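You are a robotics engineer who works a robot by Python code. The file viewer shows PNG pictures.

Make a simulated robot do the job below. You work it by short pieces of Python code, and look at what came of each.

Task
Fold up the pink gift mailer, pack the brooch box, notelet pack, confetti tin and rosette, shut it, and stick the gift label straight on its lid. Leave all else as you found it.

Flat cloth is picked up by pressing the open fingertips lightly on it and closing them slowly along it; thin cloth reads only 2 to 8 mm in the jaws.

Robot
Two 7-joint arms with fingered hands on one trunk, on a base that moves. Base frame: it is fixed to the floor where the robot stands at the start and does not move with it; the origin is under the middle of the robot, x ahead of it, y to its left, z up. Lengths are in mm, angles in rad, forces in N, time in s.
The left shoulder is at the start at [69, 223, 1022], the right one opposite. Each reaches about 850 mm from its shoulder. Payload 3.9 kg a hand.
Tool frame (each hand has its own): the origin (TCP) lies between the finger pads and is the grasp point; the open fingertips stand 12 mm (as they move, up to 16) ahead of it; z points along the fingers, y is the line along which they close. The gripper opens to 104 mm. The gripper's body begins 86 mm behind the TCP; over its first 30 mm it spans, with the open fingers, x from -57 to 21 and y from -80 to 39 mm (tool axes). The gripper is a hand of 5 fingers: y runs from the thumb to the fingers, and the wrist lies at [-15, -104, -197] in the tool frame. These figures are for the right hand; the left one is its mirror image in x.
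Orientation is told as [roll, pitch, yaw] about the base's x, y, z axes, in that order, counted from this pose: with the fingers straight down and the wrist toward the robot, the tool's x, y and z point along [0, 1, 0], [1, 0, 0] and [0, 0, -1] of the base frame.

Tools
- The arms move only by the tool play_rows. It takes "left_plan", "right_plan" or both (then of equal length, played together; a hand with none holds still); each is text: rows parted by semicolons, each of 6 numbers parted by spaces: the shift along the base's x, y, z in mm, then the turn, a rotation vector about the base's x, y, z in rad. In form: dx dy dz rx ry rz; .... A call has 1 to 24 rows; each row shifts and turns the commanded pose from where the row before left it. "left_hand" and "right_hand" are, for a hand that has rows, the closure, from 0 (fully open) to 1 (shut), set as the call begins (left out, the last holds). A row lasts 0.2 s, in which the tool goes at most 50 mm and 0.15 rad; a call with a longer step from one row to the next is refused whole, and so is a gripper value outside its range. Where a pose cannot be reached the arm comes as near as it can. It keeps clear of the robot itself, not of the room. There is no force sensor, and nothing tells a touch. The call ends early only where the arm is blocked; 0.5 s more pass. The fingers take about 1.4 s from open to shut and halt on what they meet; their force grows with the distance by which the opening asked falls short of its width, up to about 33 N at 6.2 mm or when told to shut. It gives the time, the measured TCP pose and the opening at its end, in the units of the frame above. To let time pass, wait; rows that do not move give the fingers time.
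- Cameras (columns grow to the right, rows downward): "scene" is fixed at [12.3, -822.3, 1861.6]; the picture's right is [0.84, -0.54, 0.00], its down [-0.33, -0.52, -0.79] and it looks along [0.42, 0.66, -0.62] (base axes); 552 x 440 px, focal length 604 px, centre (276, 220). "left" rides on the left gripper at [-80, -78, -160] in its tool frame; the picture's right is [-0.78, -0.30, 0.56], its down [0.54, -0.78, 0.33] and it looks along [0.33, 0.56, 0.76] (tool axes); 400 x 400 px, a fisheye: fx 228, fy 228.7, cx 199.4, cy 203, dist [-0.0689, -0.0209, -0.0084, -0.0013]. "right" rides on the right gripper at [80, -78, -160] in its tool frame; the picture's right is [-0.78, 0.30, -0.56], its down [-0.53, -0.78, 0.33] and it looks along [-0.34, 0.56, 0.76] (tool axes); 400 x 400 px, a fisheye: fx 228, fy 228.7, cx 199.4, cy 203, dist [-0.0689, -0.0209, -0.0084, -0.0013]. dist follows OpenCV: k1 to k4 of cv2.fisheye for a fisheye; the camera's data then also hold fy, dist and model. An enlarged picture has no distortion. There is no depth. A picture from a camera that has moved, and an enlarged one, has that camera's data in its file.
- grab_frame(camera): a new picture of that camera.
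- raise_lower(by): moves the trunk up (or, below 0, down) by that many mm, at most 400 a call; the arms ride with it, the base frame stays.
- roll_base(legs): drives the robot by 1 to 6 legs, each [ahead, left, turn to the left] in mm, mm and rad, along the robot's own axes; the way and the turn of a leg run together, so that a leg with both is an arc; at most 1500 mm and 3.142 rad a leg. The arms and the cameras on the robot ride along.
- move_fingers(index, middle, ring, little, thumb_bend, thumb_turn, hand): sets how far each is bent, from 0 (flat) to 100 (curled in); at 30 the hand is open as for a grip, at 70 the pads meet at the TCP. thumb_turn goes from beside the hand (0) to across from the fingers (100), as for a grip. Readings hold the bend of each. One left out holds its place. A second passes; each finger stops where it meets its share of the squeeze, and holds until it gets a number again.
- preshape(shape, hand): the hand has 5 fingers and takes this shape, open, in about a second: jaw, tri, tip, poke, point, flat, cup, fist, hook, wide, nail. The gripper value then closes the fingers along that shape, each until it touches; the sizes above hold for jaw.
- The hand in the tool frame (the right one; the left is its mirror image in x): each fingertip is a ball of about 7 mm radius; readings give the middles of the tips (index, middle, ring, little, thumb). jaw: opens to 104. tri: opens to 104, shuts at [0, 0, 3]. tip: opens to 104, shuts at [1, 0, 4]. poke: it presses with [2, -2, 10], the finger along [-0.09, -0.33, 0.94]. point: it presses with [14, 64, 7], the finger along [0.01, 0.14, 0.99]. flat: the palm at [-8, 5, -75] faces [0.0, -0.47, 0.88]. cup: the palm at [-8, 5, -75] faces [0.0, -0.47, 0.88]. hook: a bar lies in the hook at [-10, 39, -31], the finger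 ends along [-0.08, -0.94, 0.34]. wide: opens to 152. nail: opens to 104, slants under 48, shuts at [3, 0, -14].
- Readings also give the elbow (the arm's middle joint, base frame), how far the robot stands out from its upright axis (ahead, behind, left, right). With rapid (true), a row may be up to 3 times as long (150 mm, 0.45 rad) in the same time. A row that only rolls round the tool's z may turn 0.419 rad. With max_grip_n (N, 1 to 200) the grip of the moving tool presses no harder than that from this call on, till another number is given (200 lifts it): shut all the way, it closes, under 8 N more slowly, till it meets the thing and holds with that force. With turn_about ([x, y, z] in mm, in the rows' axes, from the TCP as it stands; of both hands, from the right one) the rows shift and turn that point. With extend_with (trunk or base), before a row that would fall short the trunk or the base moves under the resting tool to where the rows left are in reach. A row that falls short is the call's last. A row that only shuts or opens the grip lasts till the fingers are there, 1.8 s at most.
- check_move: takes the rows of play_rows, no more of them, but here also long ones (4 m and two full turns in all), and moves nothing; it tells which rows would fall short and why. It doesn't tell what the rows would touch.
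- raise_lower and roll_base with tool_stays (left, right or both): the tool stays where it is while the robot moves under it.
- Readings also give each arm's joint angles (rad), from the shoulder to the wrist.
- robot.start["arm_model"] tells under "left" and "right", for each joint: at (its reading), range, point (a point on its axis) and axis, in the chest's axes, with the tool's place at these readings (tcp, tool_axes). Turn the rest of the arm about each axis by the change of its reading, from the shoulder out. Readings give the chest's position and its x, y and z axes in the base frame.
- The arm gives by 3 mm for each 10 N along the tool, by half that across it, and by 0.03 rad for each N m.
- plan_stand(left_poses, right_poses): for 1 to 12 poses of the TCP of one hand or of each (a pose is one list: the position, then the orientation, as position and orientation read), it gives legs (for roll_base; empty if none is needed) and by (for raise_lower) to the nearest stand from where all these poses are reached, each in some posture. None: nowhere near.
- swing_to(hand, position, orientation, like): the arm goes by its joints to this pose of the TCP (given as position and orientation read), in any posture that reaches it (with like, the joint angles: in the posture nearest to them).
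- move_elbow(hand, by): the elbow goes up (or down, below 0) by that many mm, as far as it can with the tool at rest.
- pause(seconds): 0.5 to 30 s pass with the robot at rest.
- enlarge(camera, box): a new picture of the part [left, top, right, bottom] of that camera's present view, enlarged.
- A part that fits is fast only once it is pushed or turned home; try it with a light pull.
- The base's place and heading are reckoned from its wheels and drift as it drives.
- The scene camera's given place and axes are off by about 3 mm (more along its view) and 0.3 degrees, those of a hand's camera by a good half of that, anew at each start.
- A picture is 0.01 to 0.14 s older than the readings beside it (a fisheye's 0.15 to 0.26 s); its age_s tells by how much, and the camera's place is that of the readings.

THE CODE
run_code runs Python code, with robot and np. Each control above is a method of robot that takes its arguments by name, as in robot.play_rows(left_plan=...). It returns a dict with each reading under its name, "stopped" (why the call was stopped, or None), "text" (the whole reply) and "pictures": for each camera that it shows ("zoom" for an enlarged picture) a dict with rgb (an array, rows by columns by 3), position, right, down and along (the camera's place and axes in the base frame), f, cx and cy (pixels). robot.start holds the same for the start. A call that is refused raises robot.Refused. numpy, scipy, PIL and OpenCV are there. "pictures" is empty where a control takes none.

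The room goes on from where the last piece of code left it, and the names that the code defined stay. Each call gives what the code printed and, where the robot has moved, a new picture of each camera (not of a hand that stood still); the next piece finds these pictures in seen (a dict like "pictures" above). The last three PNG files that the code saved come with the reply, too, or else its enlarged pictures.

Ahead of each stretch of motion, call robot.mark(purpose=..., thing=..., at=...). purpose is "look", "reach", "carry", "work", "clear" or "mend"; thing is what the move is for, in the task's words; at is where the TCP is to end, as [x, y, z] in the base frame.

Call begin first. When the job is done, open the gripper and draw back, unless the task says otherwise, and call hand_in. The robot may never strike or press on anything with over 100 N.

Request:
begin()

```text
The code runs in /workdir/runs/start0.
clock: 0.0
left_position: [564.7, 126.1, 1060.7]
left_orientation: [0.0, 0.001, -0.001]
left_finger_gap: 103.2
left_shape: jaw
left_bend: [30.0, 30.0, 30.0, 30.0, 30.0, 97.0]
left_fingertips: [[-6.1, 57.9, 3.1], [10.9, 58.8, 4.0], [27.8, 59.2, 0.1], [43.2, 56.6, -18.4], [-0.1, -59.1, 2.0]]
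left_joint angles: [1.868, 0.452, -0.895, 1.614, 1.052, -1.951, 0.888]
left_elbow: [366.9, 355.7, 1062.4]
right_position: [448.4, -258.4, 971.3]
right_orientation: [0.0, 0.001, 0.002]
right_finger_gap: 103.5
right_shape: jaw
right_bend: [30.0, 30.0, 30.0, 30.0, 30.0, 97.0]
right_fingertips: [[6.1, 58.3, 2.8], [-10.8, 59.5, 3.6], [-28.7, 59.4, -0.1], [-42.9, 56.9, -18.9], [0.5, -59.5, 1.2]]
right_joint angles: [0.023, 2.238, 0.471, 2.224, 1.667, -0.946, 1.042]
right_elbow: [123.9, -471.2, 1223.6]
trunk travel left (down, up): [-150.0, 241.0]
robot x, y, heading: [0.6, 0.9, -0.001]
stands out: [643.0, 432.0, 430.0, 555.0]
chest position: [31.2, -0.4, 1030.4]
chest axes: [[0.9782, 0.0002, -0.2076], [0.0, 1.0, 0.0007], [0.2076, -0.0007, 0.9782]]
at 0 s; pictures: scene, right, left
```

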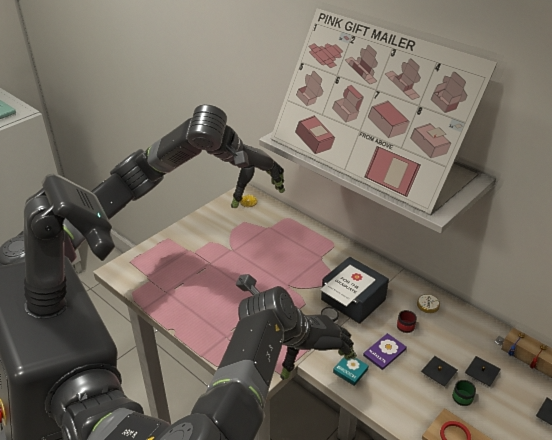

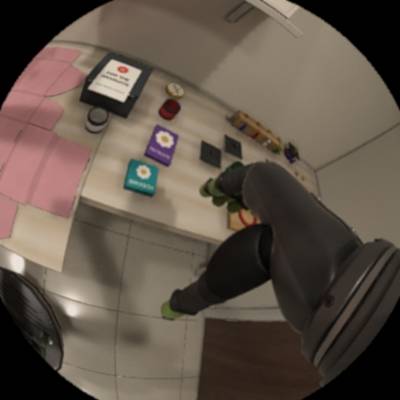

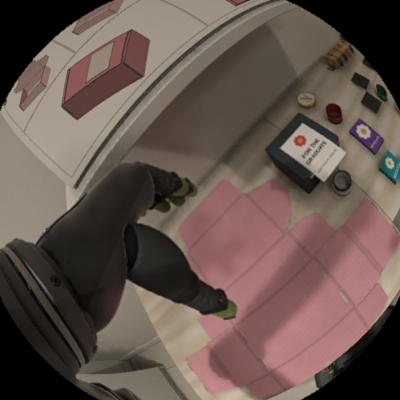

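```python
import numpy as np, cv2
from PIL import Image
print(robot.start.keys())
print(robot.start['arm_model'])
for k,v in robot.start['pictures'].items():
    print(k,{a:b for a,b in v.items() if a!='rgb'})
def save(p,name,scale=1):
    im=Image.fromarray(p['rgb'] if isinstance(p,dict) else p)
    if scale!=1: im=im.resize((int(im.width*scale),int(im.height*scale)),Image.LANCZOS)
    im.save(name)
r=robot.enlarge(camera='scene',box=[270,0,500,220]); z=r['pictures']['zoom']; print(z['rgb'].shape,{a:b for a,b in z.items() if a!='rgb'}); save(z,'a.png',2)
r=robot.enlarge(camera='scene',box=[90,180,350,400]); z=r['pictures']['zoom']; save(z,'b.png',2)
r=robot.enlarge(camera='scene',box=[310,240,552,440]); z=r['pictures']['zoom']; save(z,'c.png',2)
```

```text
dict_keys(['stopped', 'text', 'clock', 'left_position', 'left_orientation', 'left_finger_gap', 'left_shape', 'left_bend', 'left_fingertips', 'left_joint angles', 'left_elbow', 'right_position', 'right_orientation', 'right_finger_gap', 'right_shape', 'right_bend', 'right_fingertips', 'right_joint angles', 'right_elbow', 'trunk travel left (down, up)', 'robot x, y, heading', 'stands out', 'chest position', 'chest axes', 'pictures', 'arm_model'])
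{'left': {'at': [1.86768, 0.45134, -0.89466, 1.61478, 1.05261, -1.9518, 0.88837], 'range': [[-1.15192, 2.96706], [-0.40143, 2.56563], [-2.56563, 2.56563], [0.03491, 2.51327], [-2.86234, 2.86234], [-2.00713, 2.00713], [-3.00197, 3.00197]], 'point': [[38.0, 154.3, 0.2], [38.0, 223.8, 0.2], [122.5, 266.7, 26.2], [322.5, 352.7, 100.8], [349.8, 291.1, 173.1], [371.0, 143.1, 314.3], [412.5, 143.1, 278.2]], 'axis': [[-0.0002, -1.0, 0.0007], [-0.2943, 0.0007, 0.9557], [-0.8601, -0.4363, -0.2645], [0.4904, -0.5637, -0.6647], [-0.103, 0.7199, -0.6864], [-0.5089, -0.6311, -0.5855], [-0.755, 0.0006, 0.6557]], 'slides': [False, False, False, False, False, False, False], 'tcp': [514.2, 128.0, 143.1], 'tool_axes': [[0.0001, 1.0, -0.0007], [0.9781, 0.0001, 0.2084], [0.2084, -0.0007, -0.9781]]}, 'right': {'at': [0.02234, 2.23786, 0.47176, 2.22425, 1.66731, -0.94562, 1.04214], 'range': [[-1.15192, 2.96706], [-0.40143, 2.56563], [-2.56563, 2.56563], [0.03491, 2.51327], [-2.86234, 2.86234], [-2.00713, 2.00713], [-3.00197, 3.00197]], 'point': [[37.9, -152.8, 0.4], [37.9, -222.3, 0.5], [36.4, -299.5, 61.3], [50.6, -473.9, 210.8], [129.7, -415.2, 217.9], [275.6, -271.1, 202.3], [317.1, -271.1, 166.2]], 'axis': [[-0.0002, -1.0, 0.0007], [-0.9997, 0.0001, -0.0242], [-0.0151, -0.7852, 0.619], [-0.4712, 0.5516, 0.6882], [0.7094, 0.7007, -0.0758], [0.567, -0.5036, 0.6519], [0.7546, 0.0002, -0.6562]], 'slides': [False, False, False, False, False, False, False], 'tcp': [418.7, -256.1, 31.1], 'tool_axes': [[-0.0008, 1.0, -0.0006], [0.9782, 0.0009, 0.2077], [0.2077, -0.0004, -0.9782]]}}
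scene {'position': array([  12.3, -822.3, 1861.6]), 'right': array([ 0.8423, -0.539 ,  0.    ]), 'down': array([-0.3339, -0.5217, -0.7851]), 'along': array([ 0.4232,  0.6613, -0.6194]), 'f': 604.4, 'cx': 276.0, 'cy': 220.0, 'age_s': 0.031}
right {'position': array([ 371.9, -178.1, 1131.5]), 'right': array([ 0.2982, -0.7761,  0.5556]), 'down': array([-0.7761, -0.536 , -0.3321]), 'along': array([ 0.5555, -0.3323, -0.7622]), 'f': 228.0, 'cx': 199.4, 'cy': 203.0, 'fy': 228.7, 'dist': array([-0.0689, -0.0209, -0.0084, -0.0013]), 'model': 'fisheye', 'age_s': 0.24}
left {'position': array([ 488.9,   46.5, 1221.8]), 'right': array([-0.2975, -0.7761, -0.5561]), 'down': array([-0.7771,  0.5352, -0.3313]), 'along': array([ 0.5548,  0.3335, -0.7623]), 'f': 228.0, 'cx': 199.4, 'cy': 203.0, 'fy': 228.7, 'dist': array([-0.0689, -0.0209, -0.0084, -0.0013]), 'model': 'fisheye', 'age_s': 0.217}
(440, 552, 3) {'position': array([  12.3, -822.3, 1861.6]), 'right': array([ 0.8423, -0.539 ,  0.    ]), 'down': array([-0.3339, -0.5217, -0.7851]), 'along': array([ 0.4232,  0.6613, -0.6194]), 'f': 1208.9, 'cx': 58.0, 'cy': 440.0, 'age_s': 0.031}
at 0 s; pictures: a.png, b.png, c.png
```

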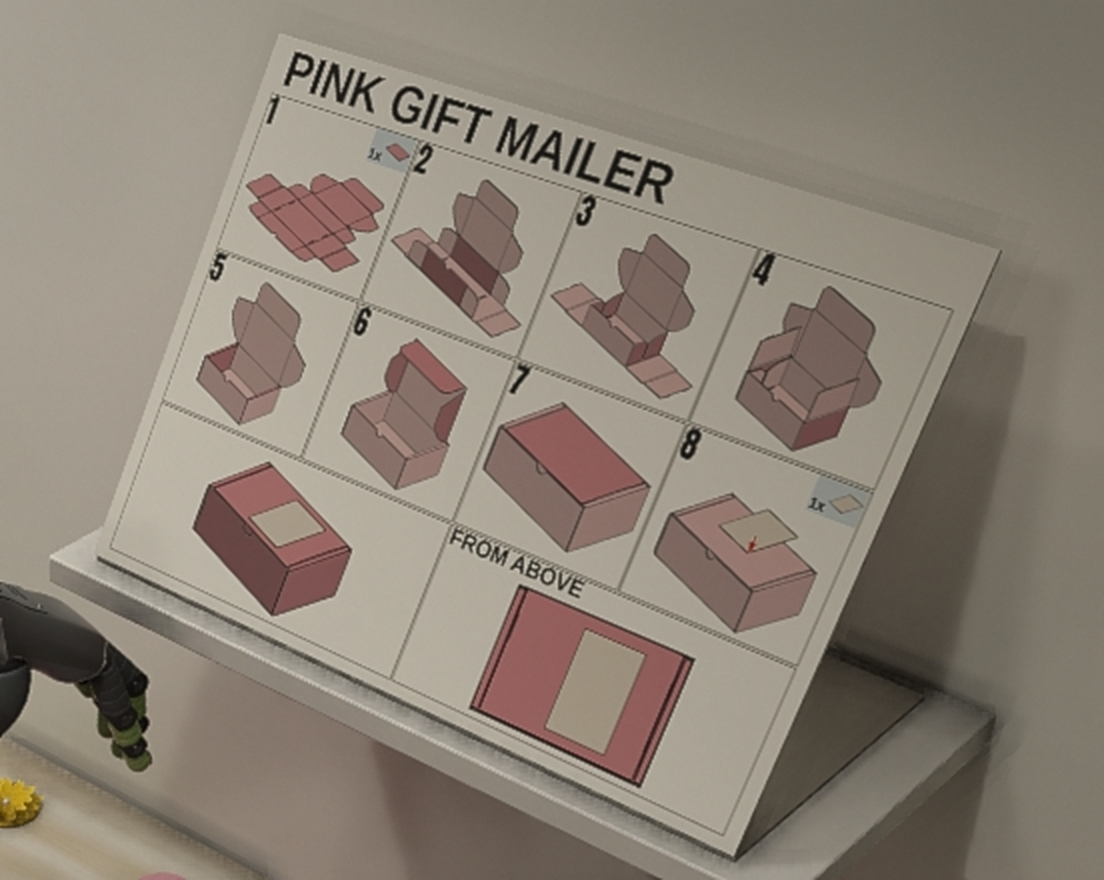

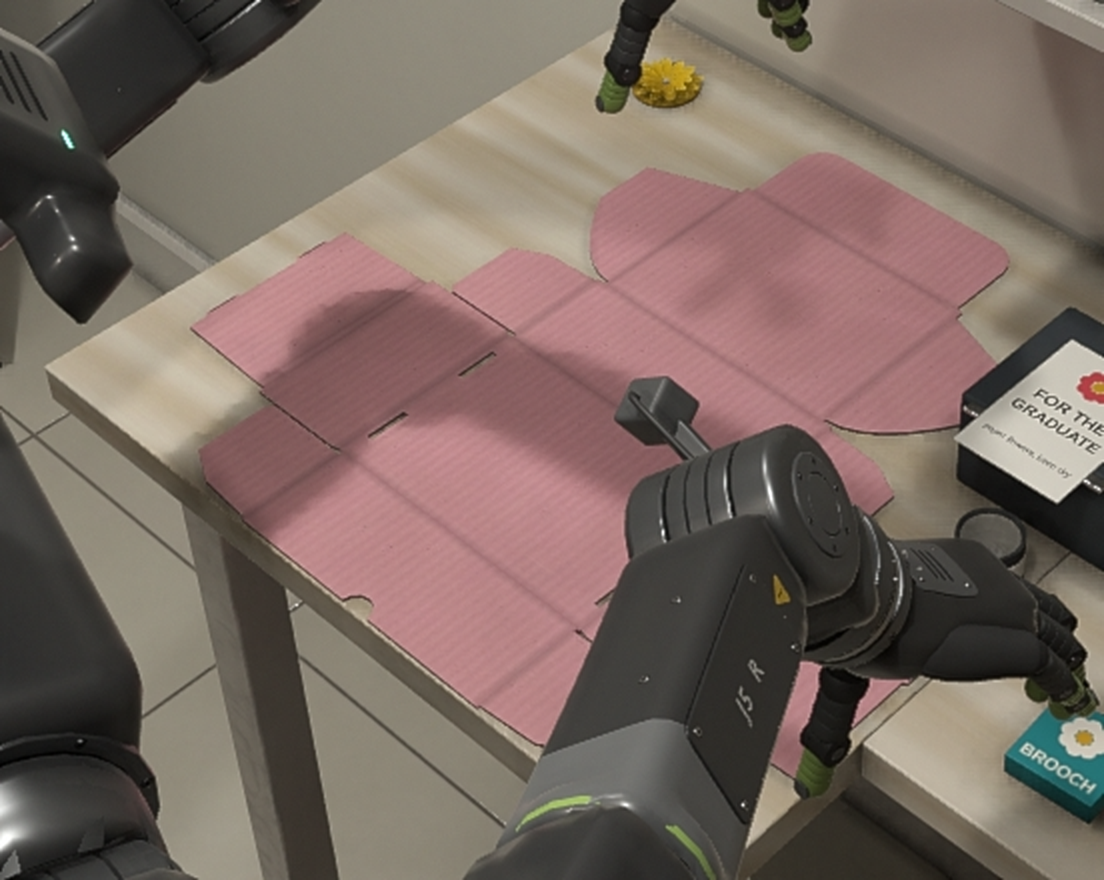

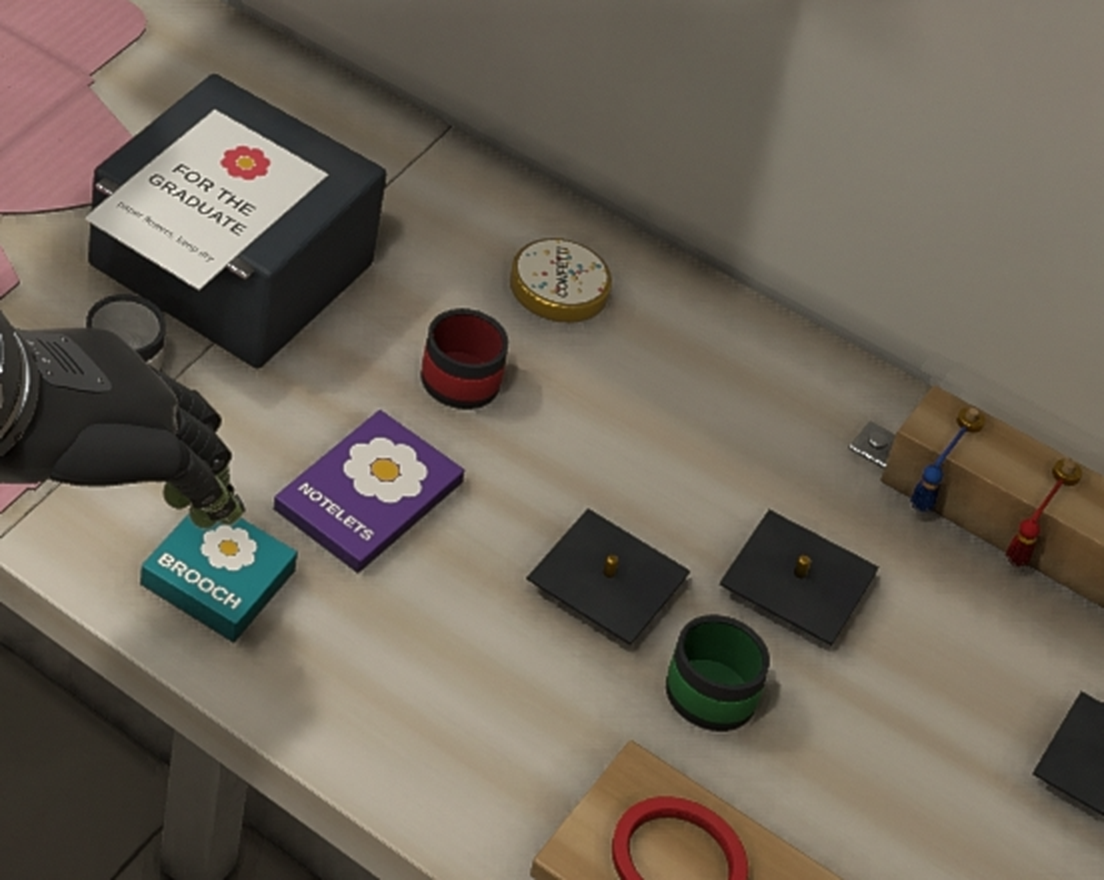

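```python
def zoom(cam,box,name=None,scale=2):
    r=robot.enlarge(camera=cam,box=box); z=r['pictures']['zoom']
    if name: save(z,name,scale)
    return z
z=zoom('scene',[300,20,390,92],'a.png')
z=zoom('scene',[380,45,472,119],'b.png')
z=zoom('scene',[290,60,380,132],'c.png')
```

```text
at 0 s; pictures: a.png, b.png, c.png
```

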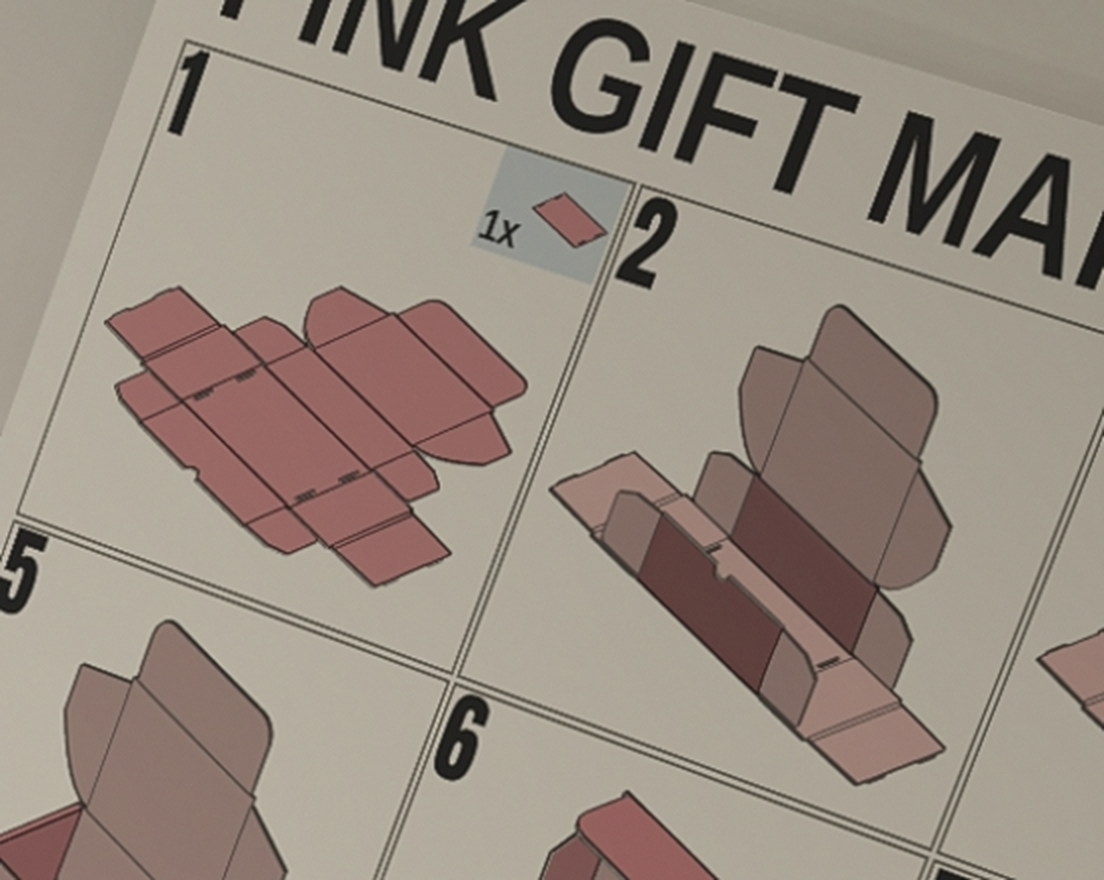

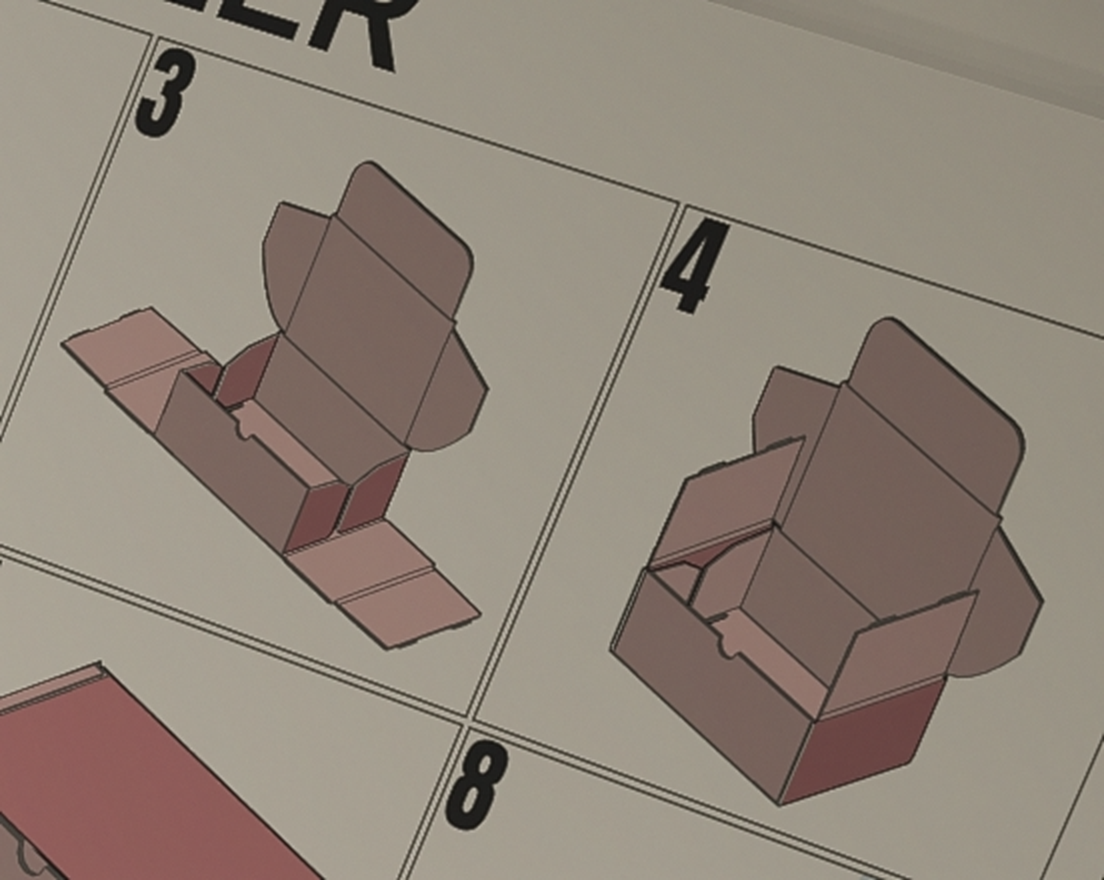

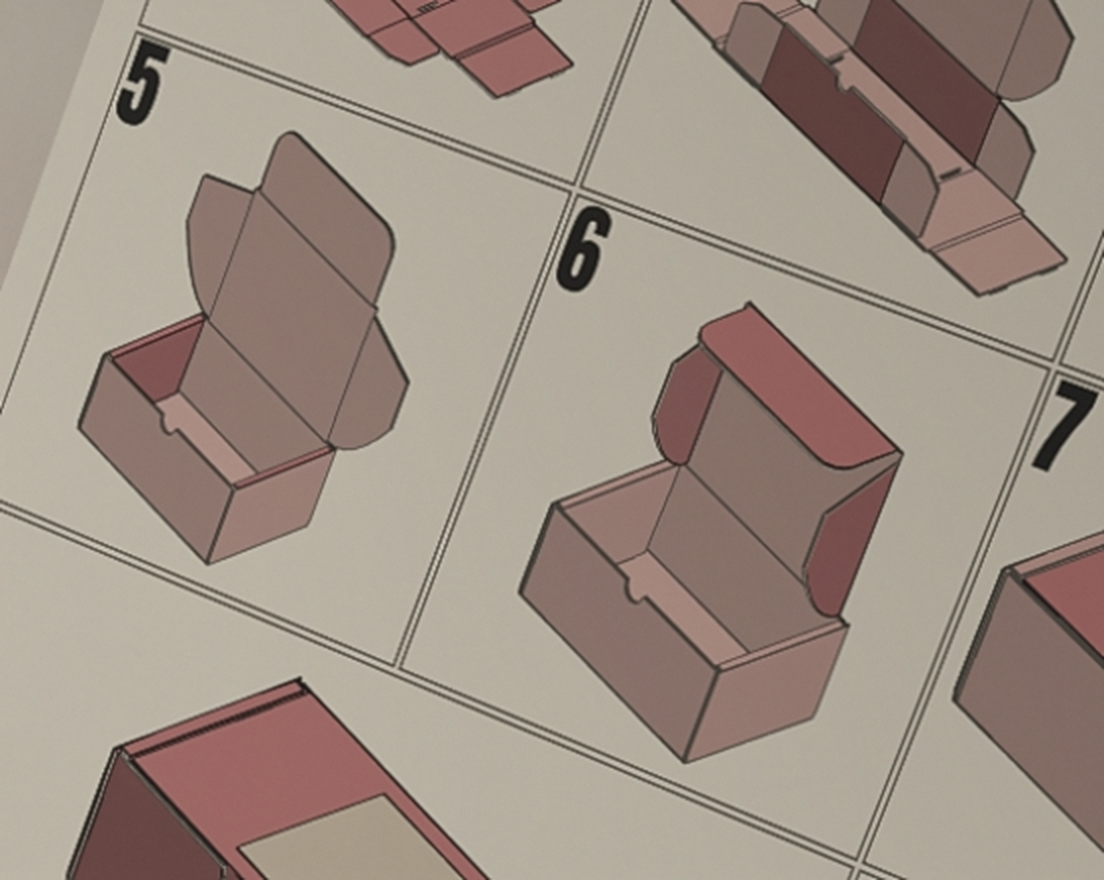

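```python
z=zoom('scene',[365,85,465,165],'a.png')
z=zoom('scene',[350,130,440,202],'b.png')
z=zoom('left',[0,0,200,200],'c.png')
```

```text
at 0 s; pictures: a.png, b.png, c.png
```

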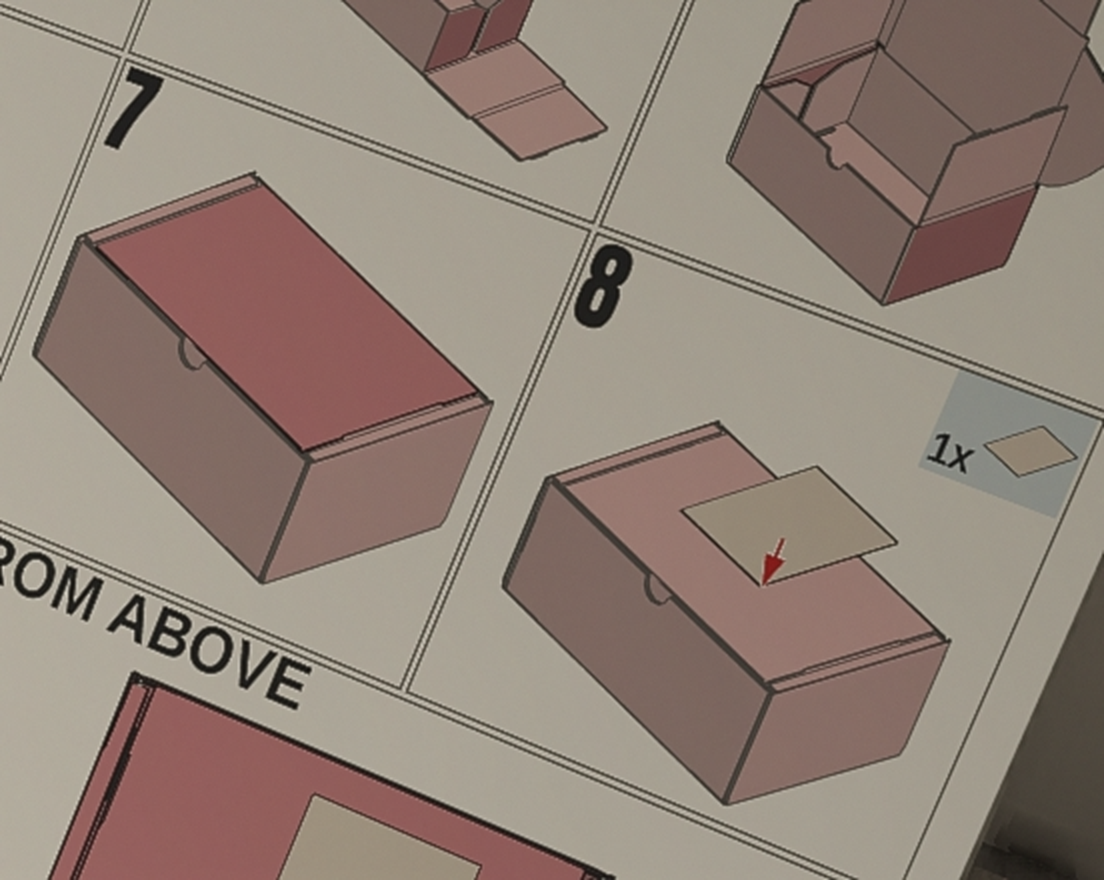

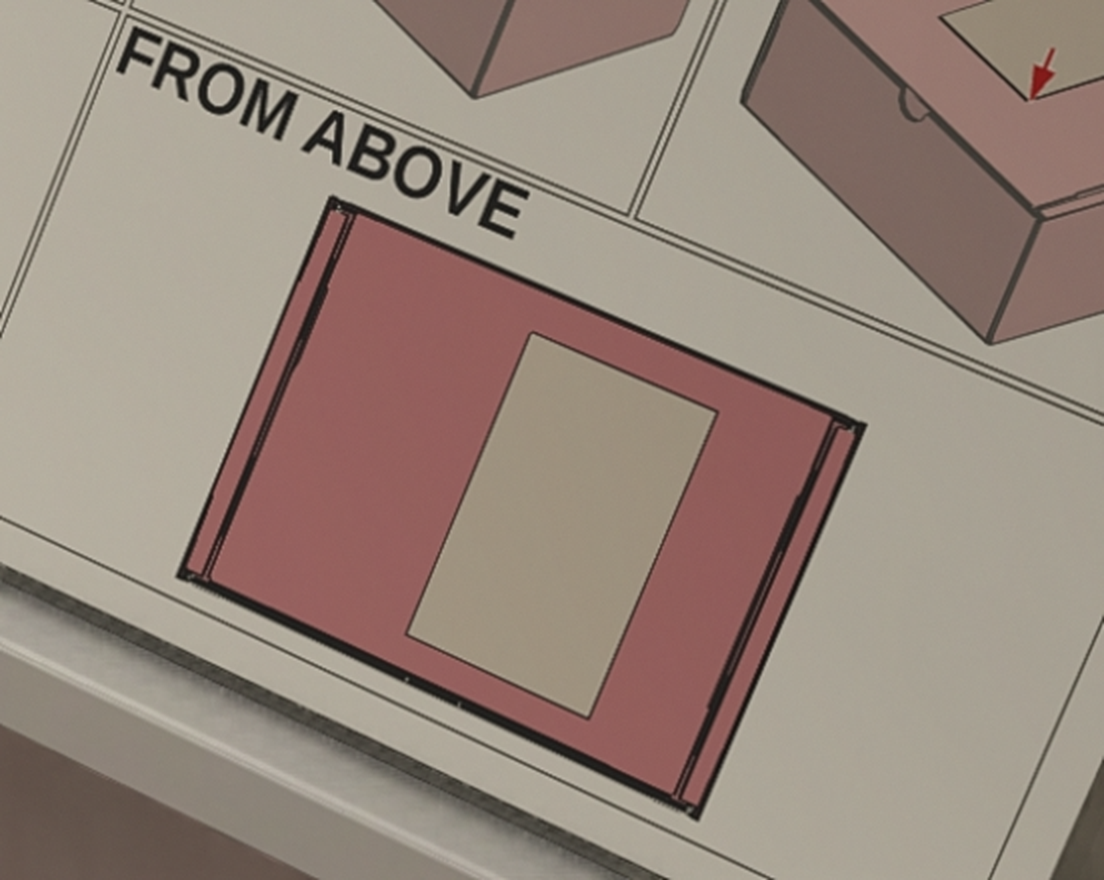

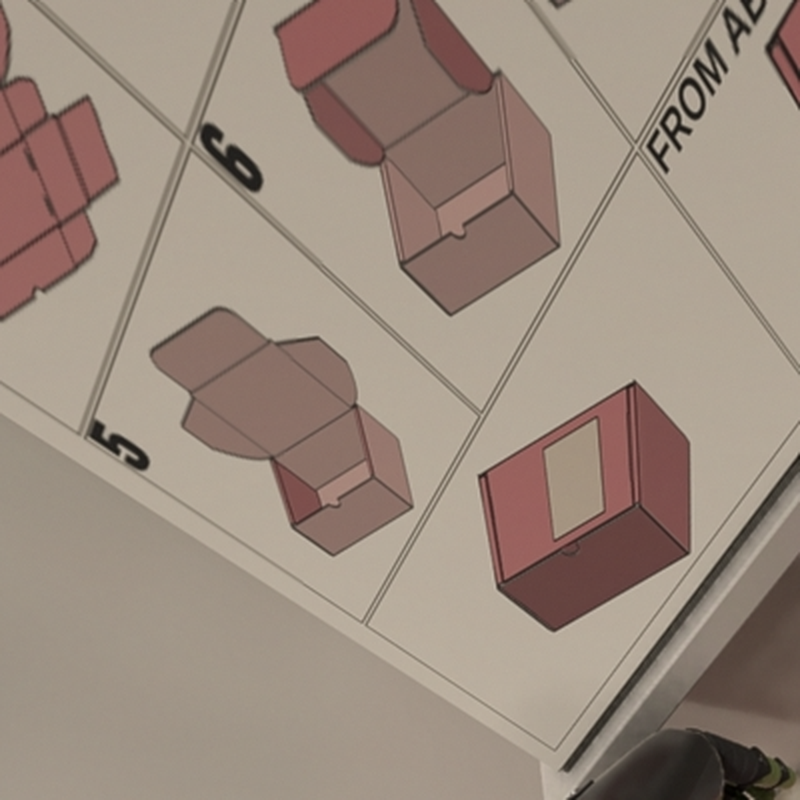

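```python
def ray(p,u,v):
    x=(u-p['cx'])/p['f']; y=(v-p['cy'])/p.get('fy',p['f'])
    if p.get('model')=='fisheye':
        k=p['dist']; td=np.hypot(x,y); t=td
        for _ in range(30):
            t=t-(t*(1+k[0]*t**2+k[1]*t**4+k[2]*t**6+k[3]*t**8)-td)/(1+3*k[0]*t**2+5*k[1]*t**4+7*k[2]*t**6+9*k[3]*t**8)
        s=np.tan(t)/max(td,1e-9); x*=s; y*=s
    d=np.array(p['right'])*x+np.array(p['down'])*y+np.array(p['along'])
    return np.array(p['position'],float),d/np.linalg.norm(d)
def proj(p,P):
    P=np.asarray(P,float)-np.array(p['position'])
    x=P@np.array(p['right']); y=P@np.array(p['down']); z=P@np.array(p['along'])
    if p.get('model')=='fisheye':
        k=p['dist']; r=np.hypot(x,y); t=np.arctan2(r,z); td=t*(1+k[0]*t**2+k[1]*t**4+k[2]*t**6+k[3]*t**8)
        s=td/np.maximum(r,1e-9); return np.stack([p['cx']+p['f']*x*s,p['cy']+p['fy']*y*s],-1)
    z=np.where(z>1e-3,z,1e-3)
    return np.stack([p['cx']+p['f']*x/z,p['cy']+p.get('fy',p['f'])*y/z],-1)
def onz(p,u,v,z):
    o,d=ray(p,u,v); return o+d*(z-o[2])/d[2]
def tri(*obs):
    A=np.zeros((3,3));b=np.zeros(3);R=[]
    for p,u,v in obs:
        o,d=ray(p,u,v);M=np.eye(3)-np.outer(d,d);A+=M;b+=M@o;R.append((o,M))
    X=np.linalg.solve(A,b); return X,[round(float(np.linalg.norm(M@(X-o))),1) for o,M in R]
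np.set_printoptions(precision=1,suppress=True,linewidth=160)
zl=zoom('left',[150,160,400,400],'a.png'); zr=zoom('right',[0,30,190,250],'b.png'); zs=zoom('scene',[90,180,350,400])
for z in (zl,zr): print(z['rgb'].shape,{a:b for a,b in z.items() if a!='rgb'})
```

```text
(400, 400, 3) {'position': array([ 488.9,   46.5, 1221.8]), 'right': array([-0.3, -0.8, -0.6]), 'down': array([-0.8,  0.5, -0.3]), 'along': array([ 0.6,  0.3, -0.8]), 'f': 159.5, 'cx': 57.8, 'cy': 57.8, 'age_s': 0.217}
(400, 400, 3) {'position': array([ 371.9, -178.1, 1131.5]), 'right': array([ 0.3, -0.8,  0.6]), 'down': array([-0.8, -0.5, -0.3]), 'along': array([ 0.6, -0.3, -0.8]), 'f': 160.1, 'cx': 343.2, 'cy': 343.2, 'age_s': 0.24}
at 0 s; pictures: a.png, b.png
```

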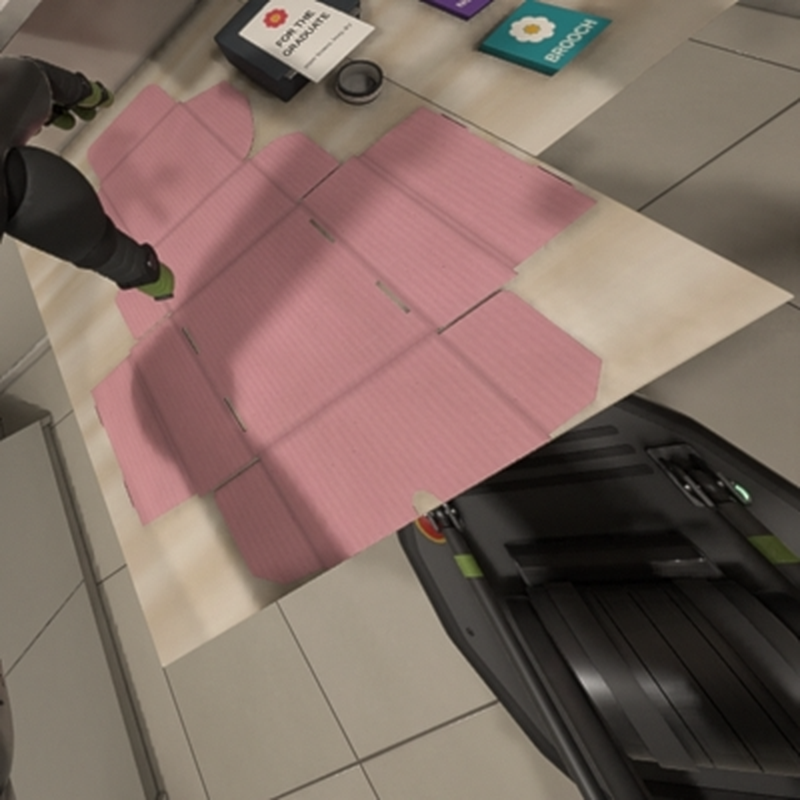

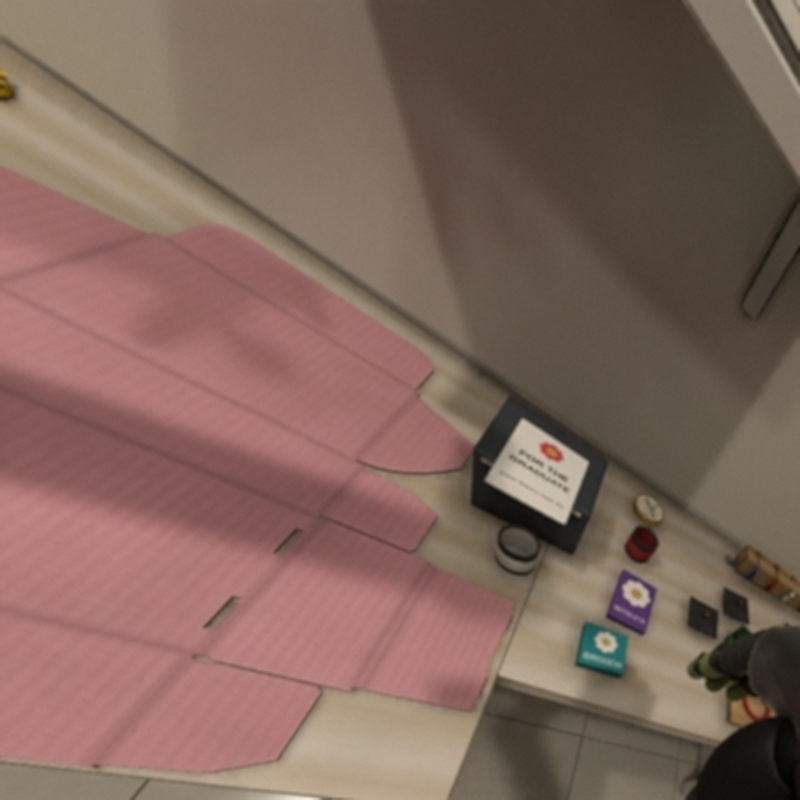

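```python
def h(u,v,s=2): return (u/s,v/s)
print(tri((zs,*h(48,368)),(zl,*h(165,666))))
print(tri((zs,*h(477,364)),(zl,*h(191,340))))
print(tri((zs,*h(388,425)),(zl,*h(235,415))))
print(tri((zr,*h(289,541)),(zl,*h(322,231))))
print(tri((zr,*h(221,612)),(zl,*h(393,296))))
print(tri((zr,*h(197,657)),(zl,*h(440,332)),(zs,*h(580,632))))
print(tri((zr,*h(415,392)),(zl,*h(181,102)),(zs,*h(960,311))))
print(tri((zr,*h(360,461)),(zl,*h(248,160)),(zs,*h(828,422))))
def ortho(p,z,x0,x1,y0,y1,s=2.0,grid=50):
    # picture up = +x, right = -y
    H=int((x1-x0)*s);W=int((y1-y0)*s)
    X=x1-(np.arange(H)+.5)/s;Y=y1-(np.arange(W)+.5)/s
    P=np.stack([np.repeat(X[:,None],W,1),np.repeat(Y[None],H,0),np.full((H,W),z)],-1)
    uv=proj(p,P).astype(np.float32)
    im=cv2.remap(np.ascontiguousarray(p['rgb']),uv[...,0]-.5,uv[...,1]-.5,cv2.INTER_CUBIC)
    if grid:
        for x in np.arange(np.ceil(x0/grid)*grid,x1,grid):
            r=int((x1-x)*s); im[r,::6]=(0,0,255); cv2.putText(im,str(int(x)),(2,r-2),0,.4,(0,0,160),1)
        for y in np.arange(np.ceil(y0/grid)*grid,y1,grid):
            c=min(W-1,int((y1-y)*s)); im[::6,c]=(0,0,255); cv2.putText(im,str(int(y)),(c+2,12),0,.4,(0,0,160),1)
    return im
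```

```text
(array([233. , 396.3, 785.8]), [0.6, 0.6])
(array([465.9, 247. , 790.7]), [1.2, 1.2])
(array([393.6, 229.1, 789.4]), [1.7, 1.7])
(array([516.8,  55.7, 783. ]), [0.9, 0.9])
(array([443.7,  35.3, 784.1]), [1.6, 1.6])
(array([412.3,  19.2, 785.5]), [3.0, 1.4, 3.9])
(array([758.5, 125.9, 783.3]), [5.7, 2.5, 5.7])
(array([625.3,  82.7, 787.9]), [3.3, 1.4, 4.4])
at 0 s; pictures: none, as the robot has not moved
```

```python
def mosaic(cam,boxes,z,x0,x1,y0,y1,s=1.5,grid=50):
    H=int((x1-x0)*s);W=int((y1-y0)*s)
    X=x1-(np.arange(H)+.5)/s;Y=y1-(np.arange(W)+.5)/s
    P=np.stack([np.repeat(X[:,None],W,1),np.repeat(Y[None],H,0),np.full((H,W),z)],-1)
    out=np.zeros((H,W,3),np.uint8)
    for b in boxes:
        p=zoom(cam,b) if not isinstance(b,dict) else b
        uv=proj(p,P).astype(np.float32)
        hh,ww=p['rgb'].shape[:2]
        m=(uv[...,0]>2)&(uv[...,0]<ww-2)&(uv[...,1]>2)&(uv[...,1]<hh-2)
        im=cv2.remap(np.ascontiguousarray(p['rgb']),uv[...,0]-.5,uv[...,1]-.5,cv2.INTER_CUBIC)
        out[m]=im[m]
    if grid:
        for x in np.arange(np.ceil(x0/grid)*grid,x1,grid):
            r=min(H-1,int((x1-x)*s)); out[r,::6]=(0,0,255); cv2.putText(out,str(int(x)),(2,r-2),0,.4,(0,0,160),1)
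        for y in np.arange(np.ceil(y0/grid)*grid,y1,grid):
            c=min(W-1,int((y1-y)*s)); out[::6,c]=(0,0,255); cv2.putText(out,str(int(y)),(c+2,12),0,.4,(0,0,160),1)
    return out
def tiles(l,t,r,b,w,hh,ov=10):
    return [[int(x),int(y),int(x+w),int(y+hh)] for y in np.linspace(t,b-hh,int(np.ceil((b-t-ov)/(hh-ov)))) for x in np.linspace(l,r-w,int(np.ceil((r-l-ov)/(w-ov))))]
S0=[zoom('scene',b) for b in tiles(80,170,552,440,138,110)]
L0=[zoom('left',b) for b in tiles(130,80,400,400,110,110,30)]
R0=[zoom('right',b) for b in tiles(0,30,270,260,100,100,30)]
save(mosaic('scene',S0,786,200,950,-250,550,1.4),'a.png')
save(mosaic('left',L0,786,200,950,-250,550,1.4),'b.png')
save(mosaic('right',R0,786,200,950,-450,350,1.4),'c.png')
```

```text
at 0 s; pictures: a.png, b.png, c.png
```

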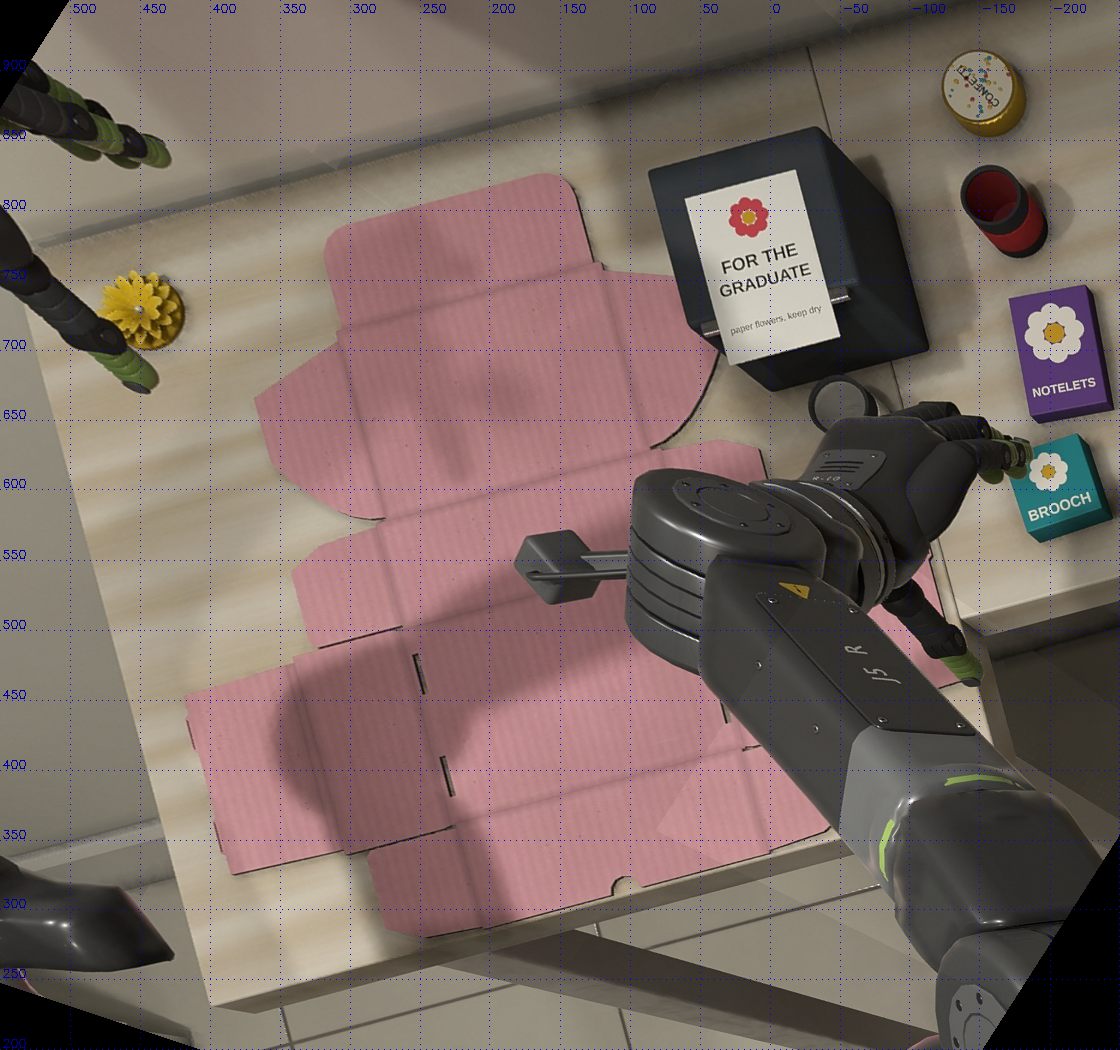

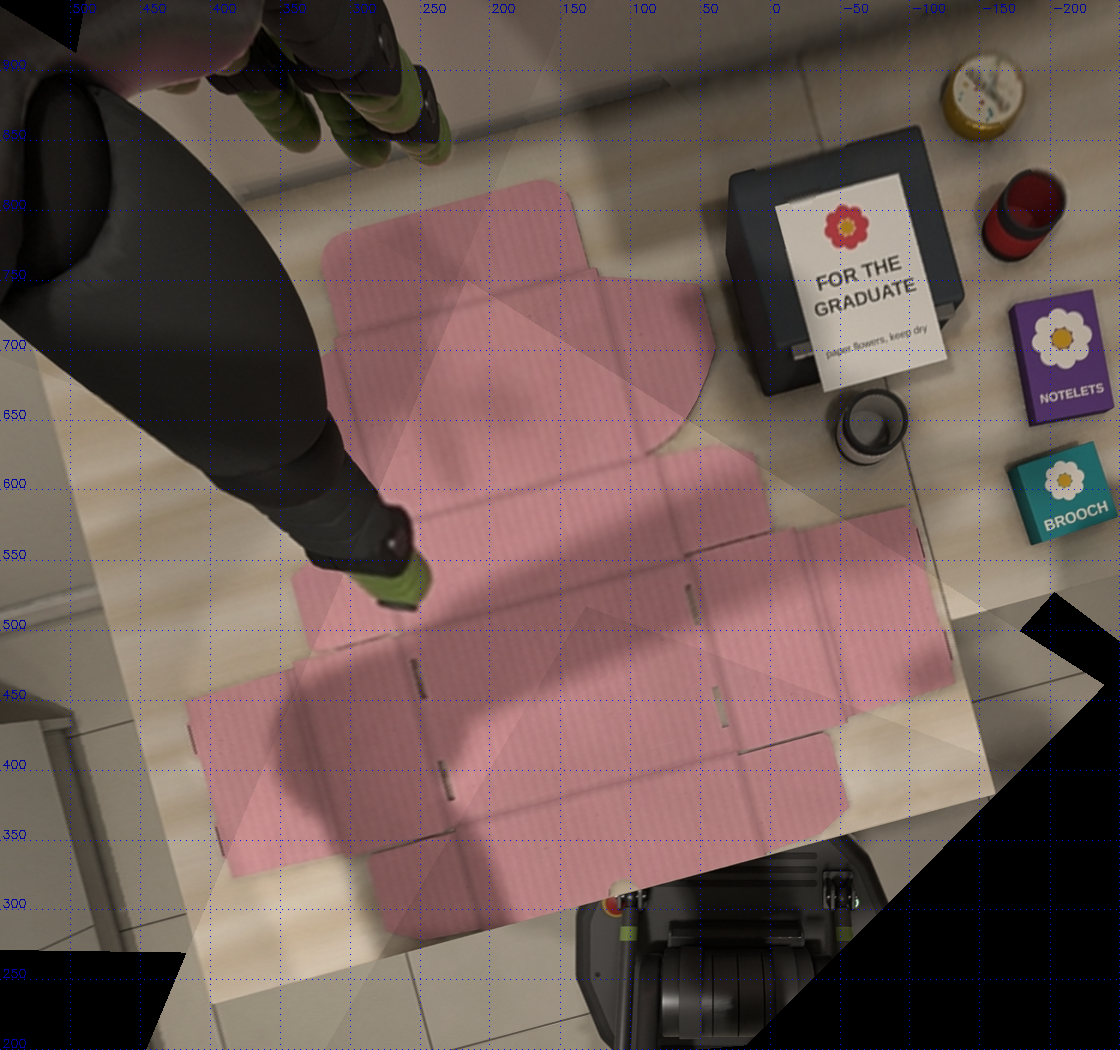

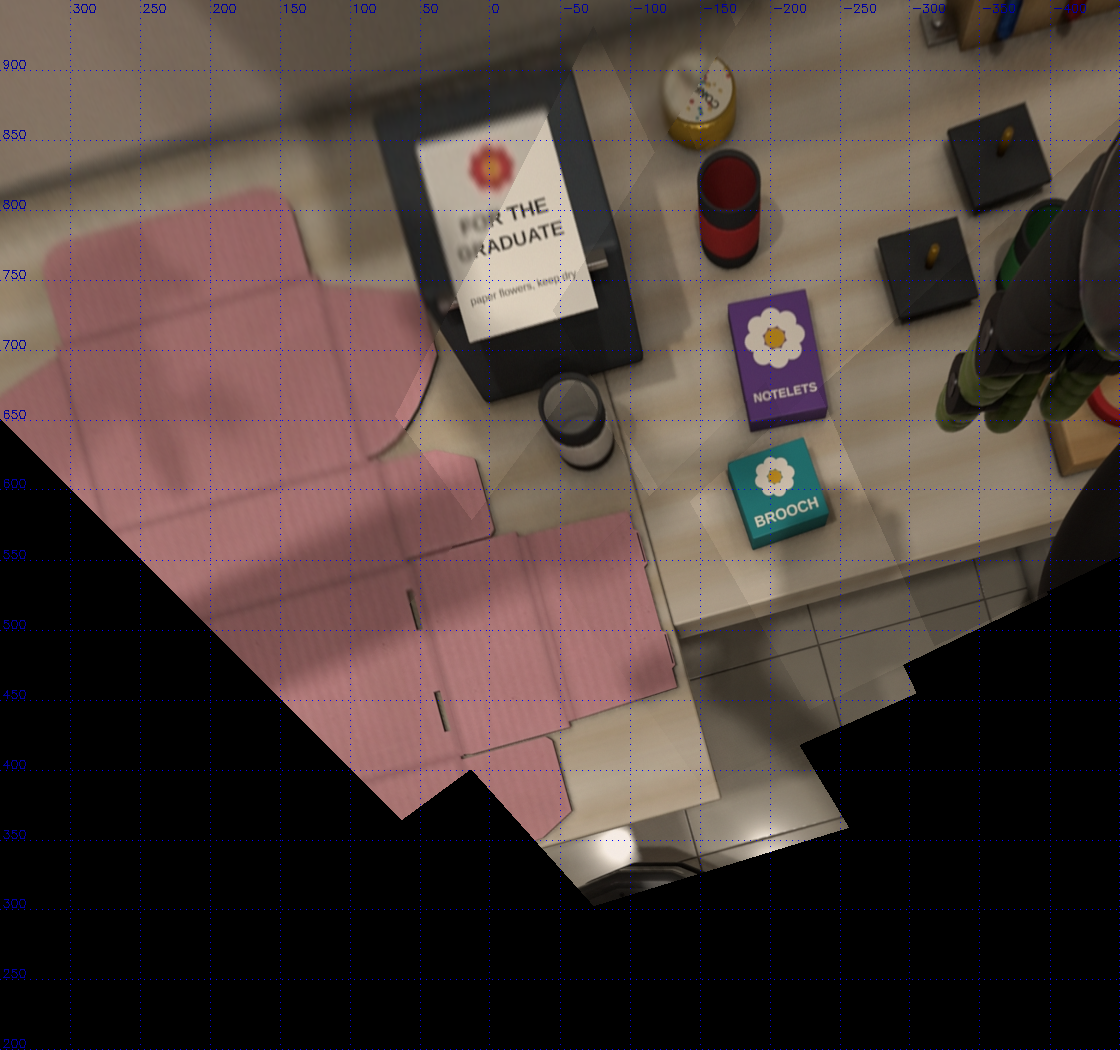

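```python
from scipy.spatial.transform import Rotation as Rot
class Fr:
    def __init__(s,x,y,a,z=785.): s.o=np.array([x,y,z],float); s.a=a; s.R=Rot.from_rotvec([0,0,a]).as_matrix()
    def w(s,p): return s.o+np.asarray(p,float)@s.R.T
    def l(s,p): return (np.asarray(p,float)-s.o)@s.R
B=Fr(457,142,np.radians(14.3))
def mosaicB(pics,F,z,x0,x1,y0,y1,s=1.5,grid=20,lines=None):
    H=int((x1-x0)*s);W=int((y1-y0)*s)
    X=x1-(np.arange(H)+.5)/s;Y=y1-(np.arange(W)+.5)/s
    P=F.w(np.stack([np.repeat(X[:,None],W,1),np.repeat(Y[None],H,0),np.full((H,W),z)],-1))
    out=np.zeros((H,W,3),np.uint8)
    for p in pics:
        uv=proj(p,P).astype(np.float32)
        hh,ww=p['rgb'].shape[:2]
        m=(uv[...,0]>2)&(uv[...,0]<ww-2)&(uv[...,1]>2)&(uv[...,1]<hh-2)
        im=cv2.remap(np.ascontiguousarray(p['rgb']),uv[...,0]-.5,uv[...,1]-.5,cv2.INTER_CUBIC)
        out[m]=im[m]
    if grid:
        for x in np.arange(np.ceil(x0/grid)*grid,x1,grid):
            r=min(H-1,int((x1-x)*s)); out[r,::8]=(0,0,255); cv2.putText(out,str(int(x)),(2,r-2),0,.4,(0,0,160),1)
        for y in np.arange(np.ceil(y0/grid)*grid,y1,grid):
            c=min(W-1,int((y1-y)*s)); out[::8,c]=(0,0,255); cv2.putText(out,str(int(y)),(c+2,12),0,.35,(0,0,160),1)
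    return out
save(mosaicB(S0,B,1,-170,400,-300,320,2),'a.png')
save(mosaicB(L0,B,1,-170,400,-300,320,2),'b.png')
z=zoom('scene',[310,250,400,322],'c.png')
```

```text
at 0 s; pictures: a.png, b.png, c.png
```

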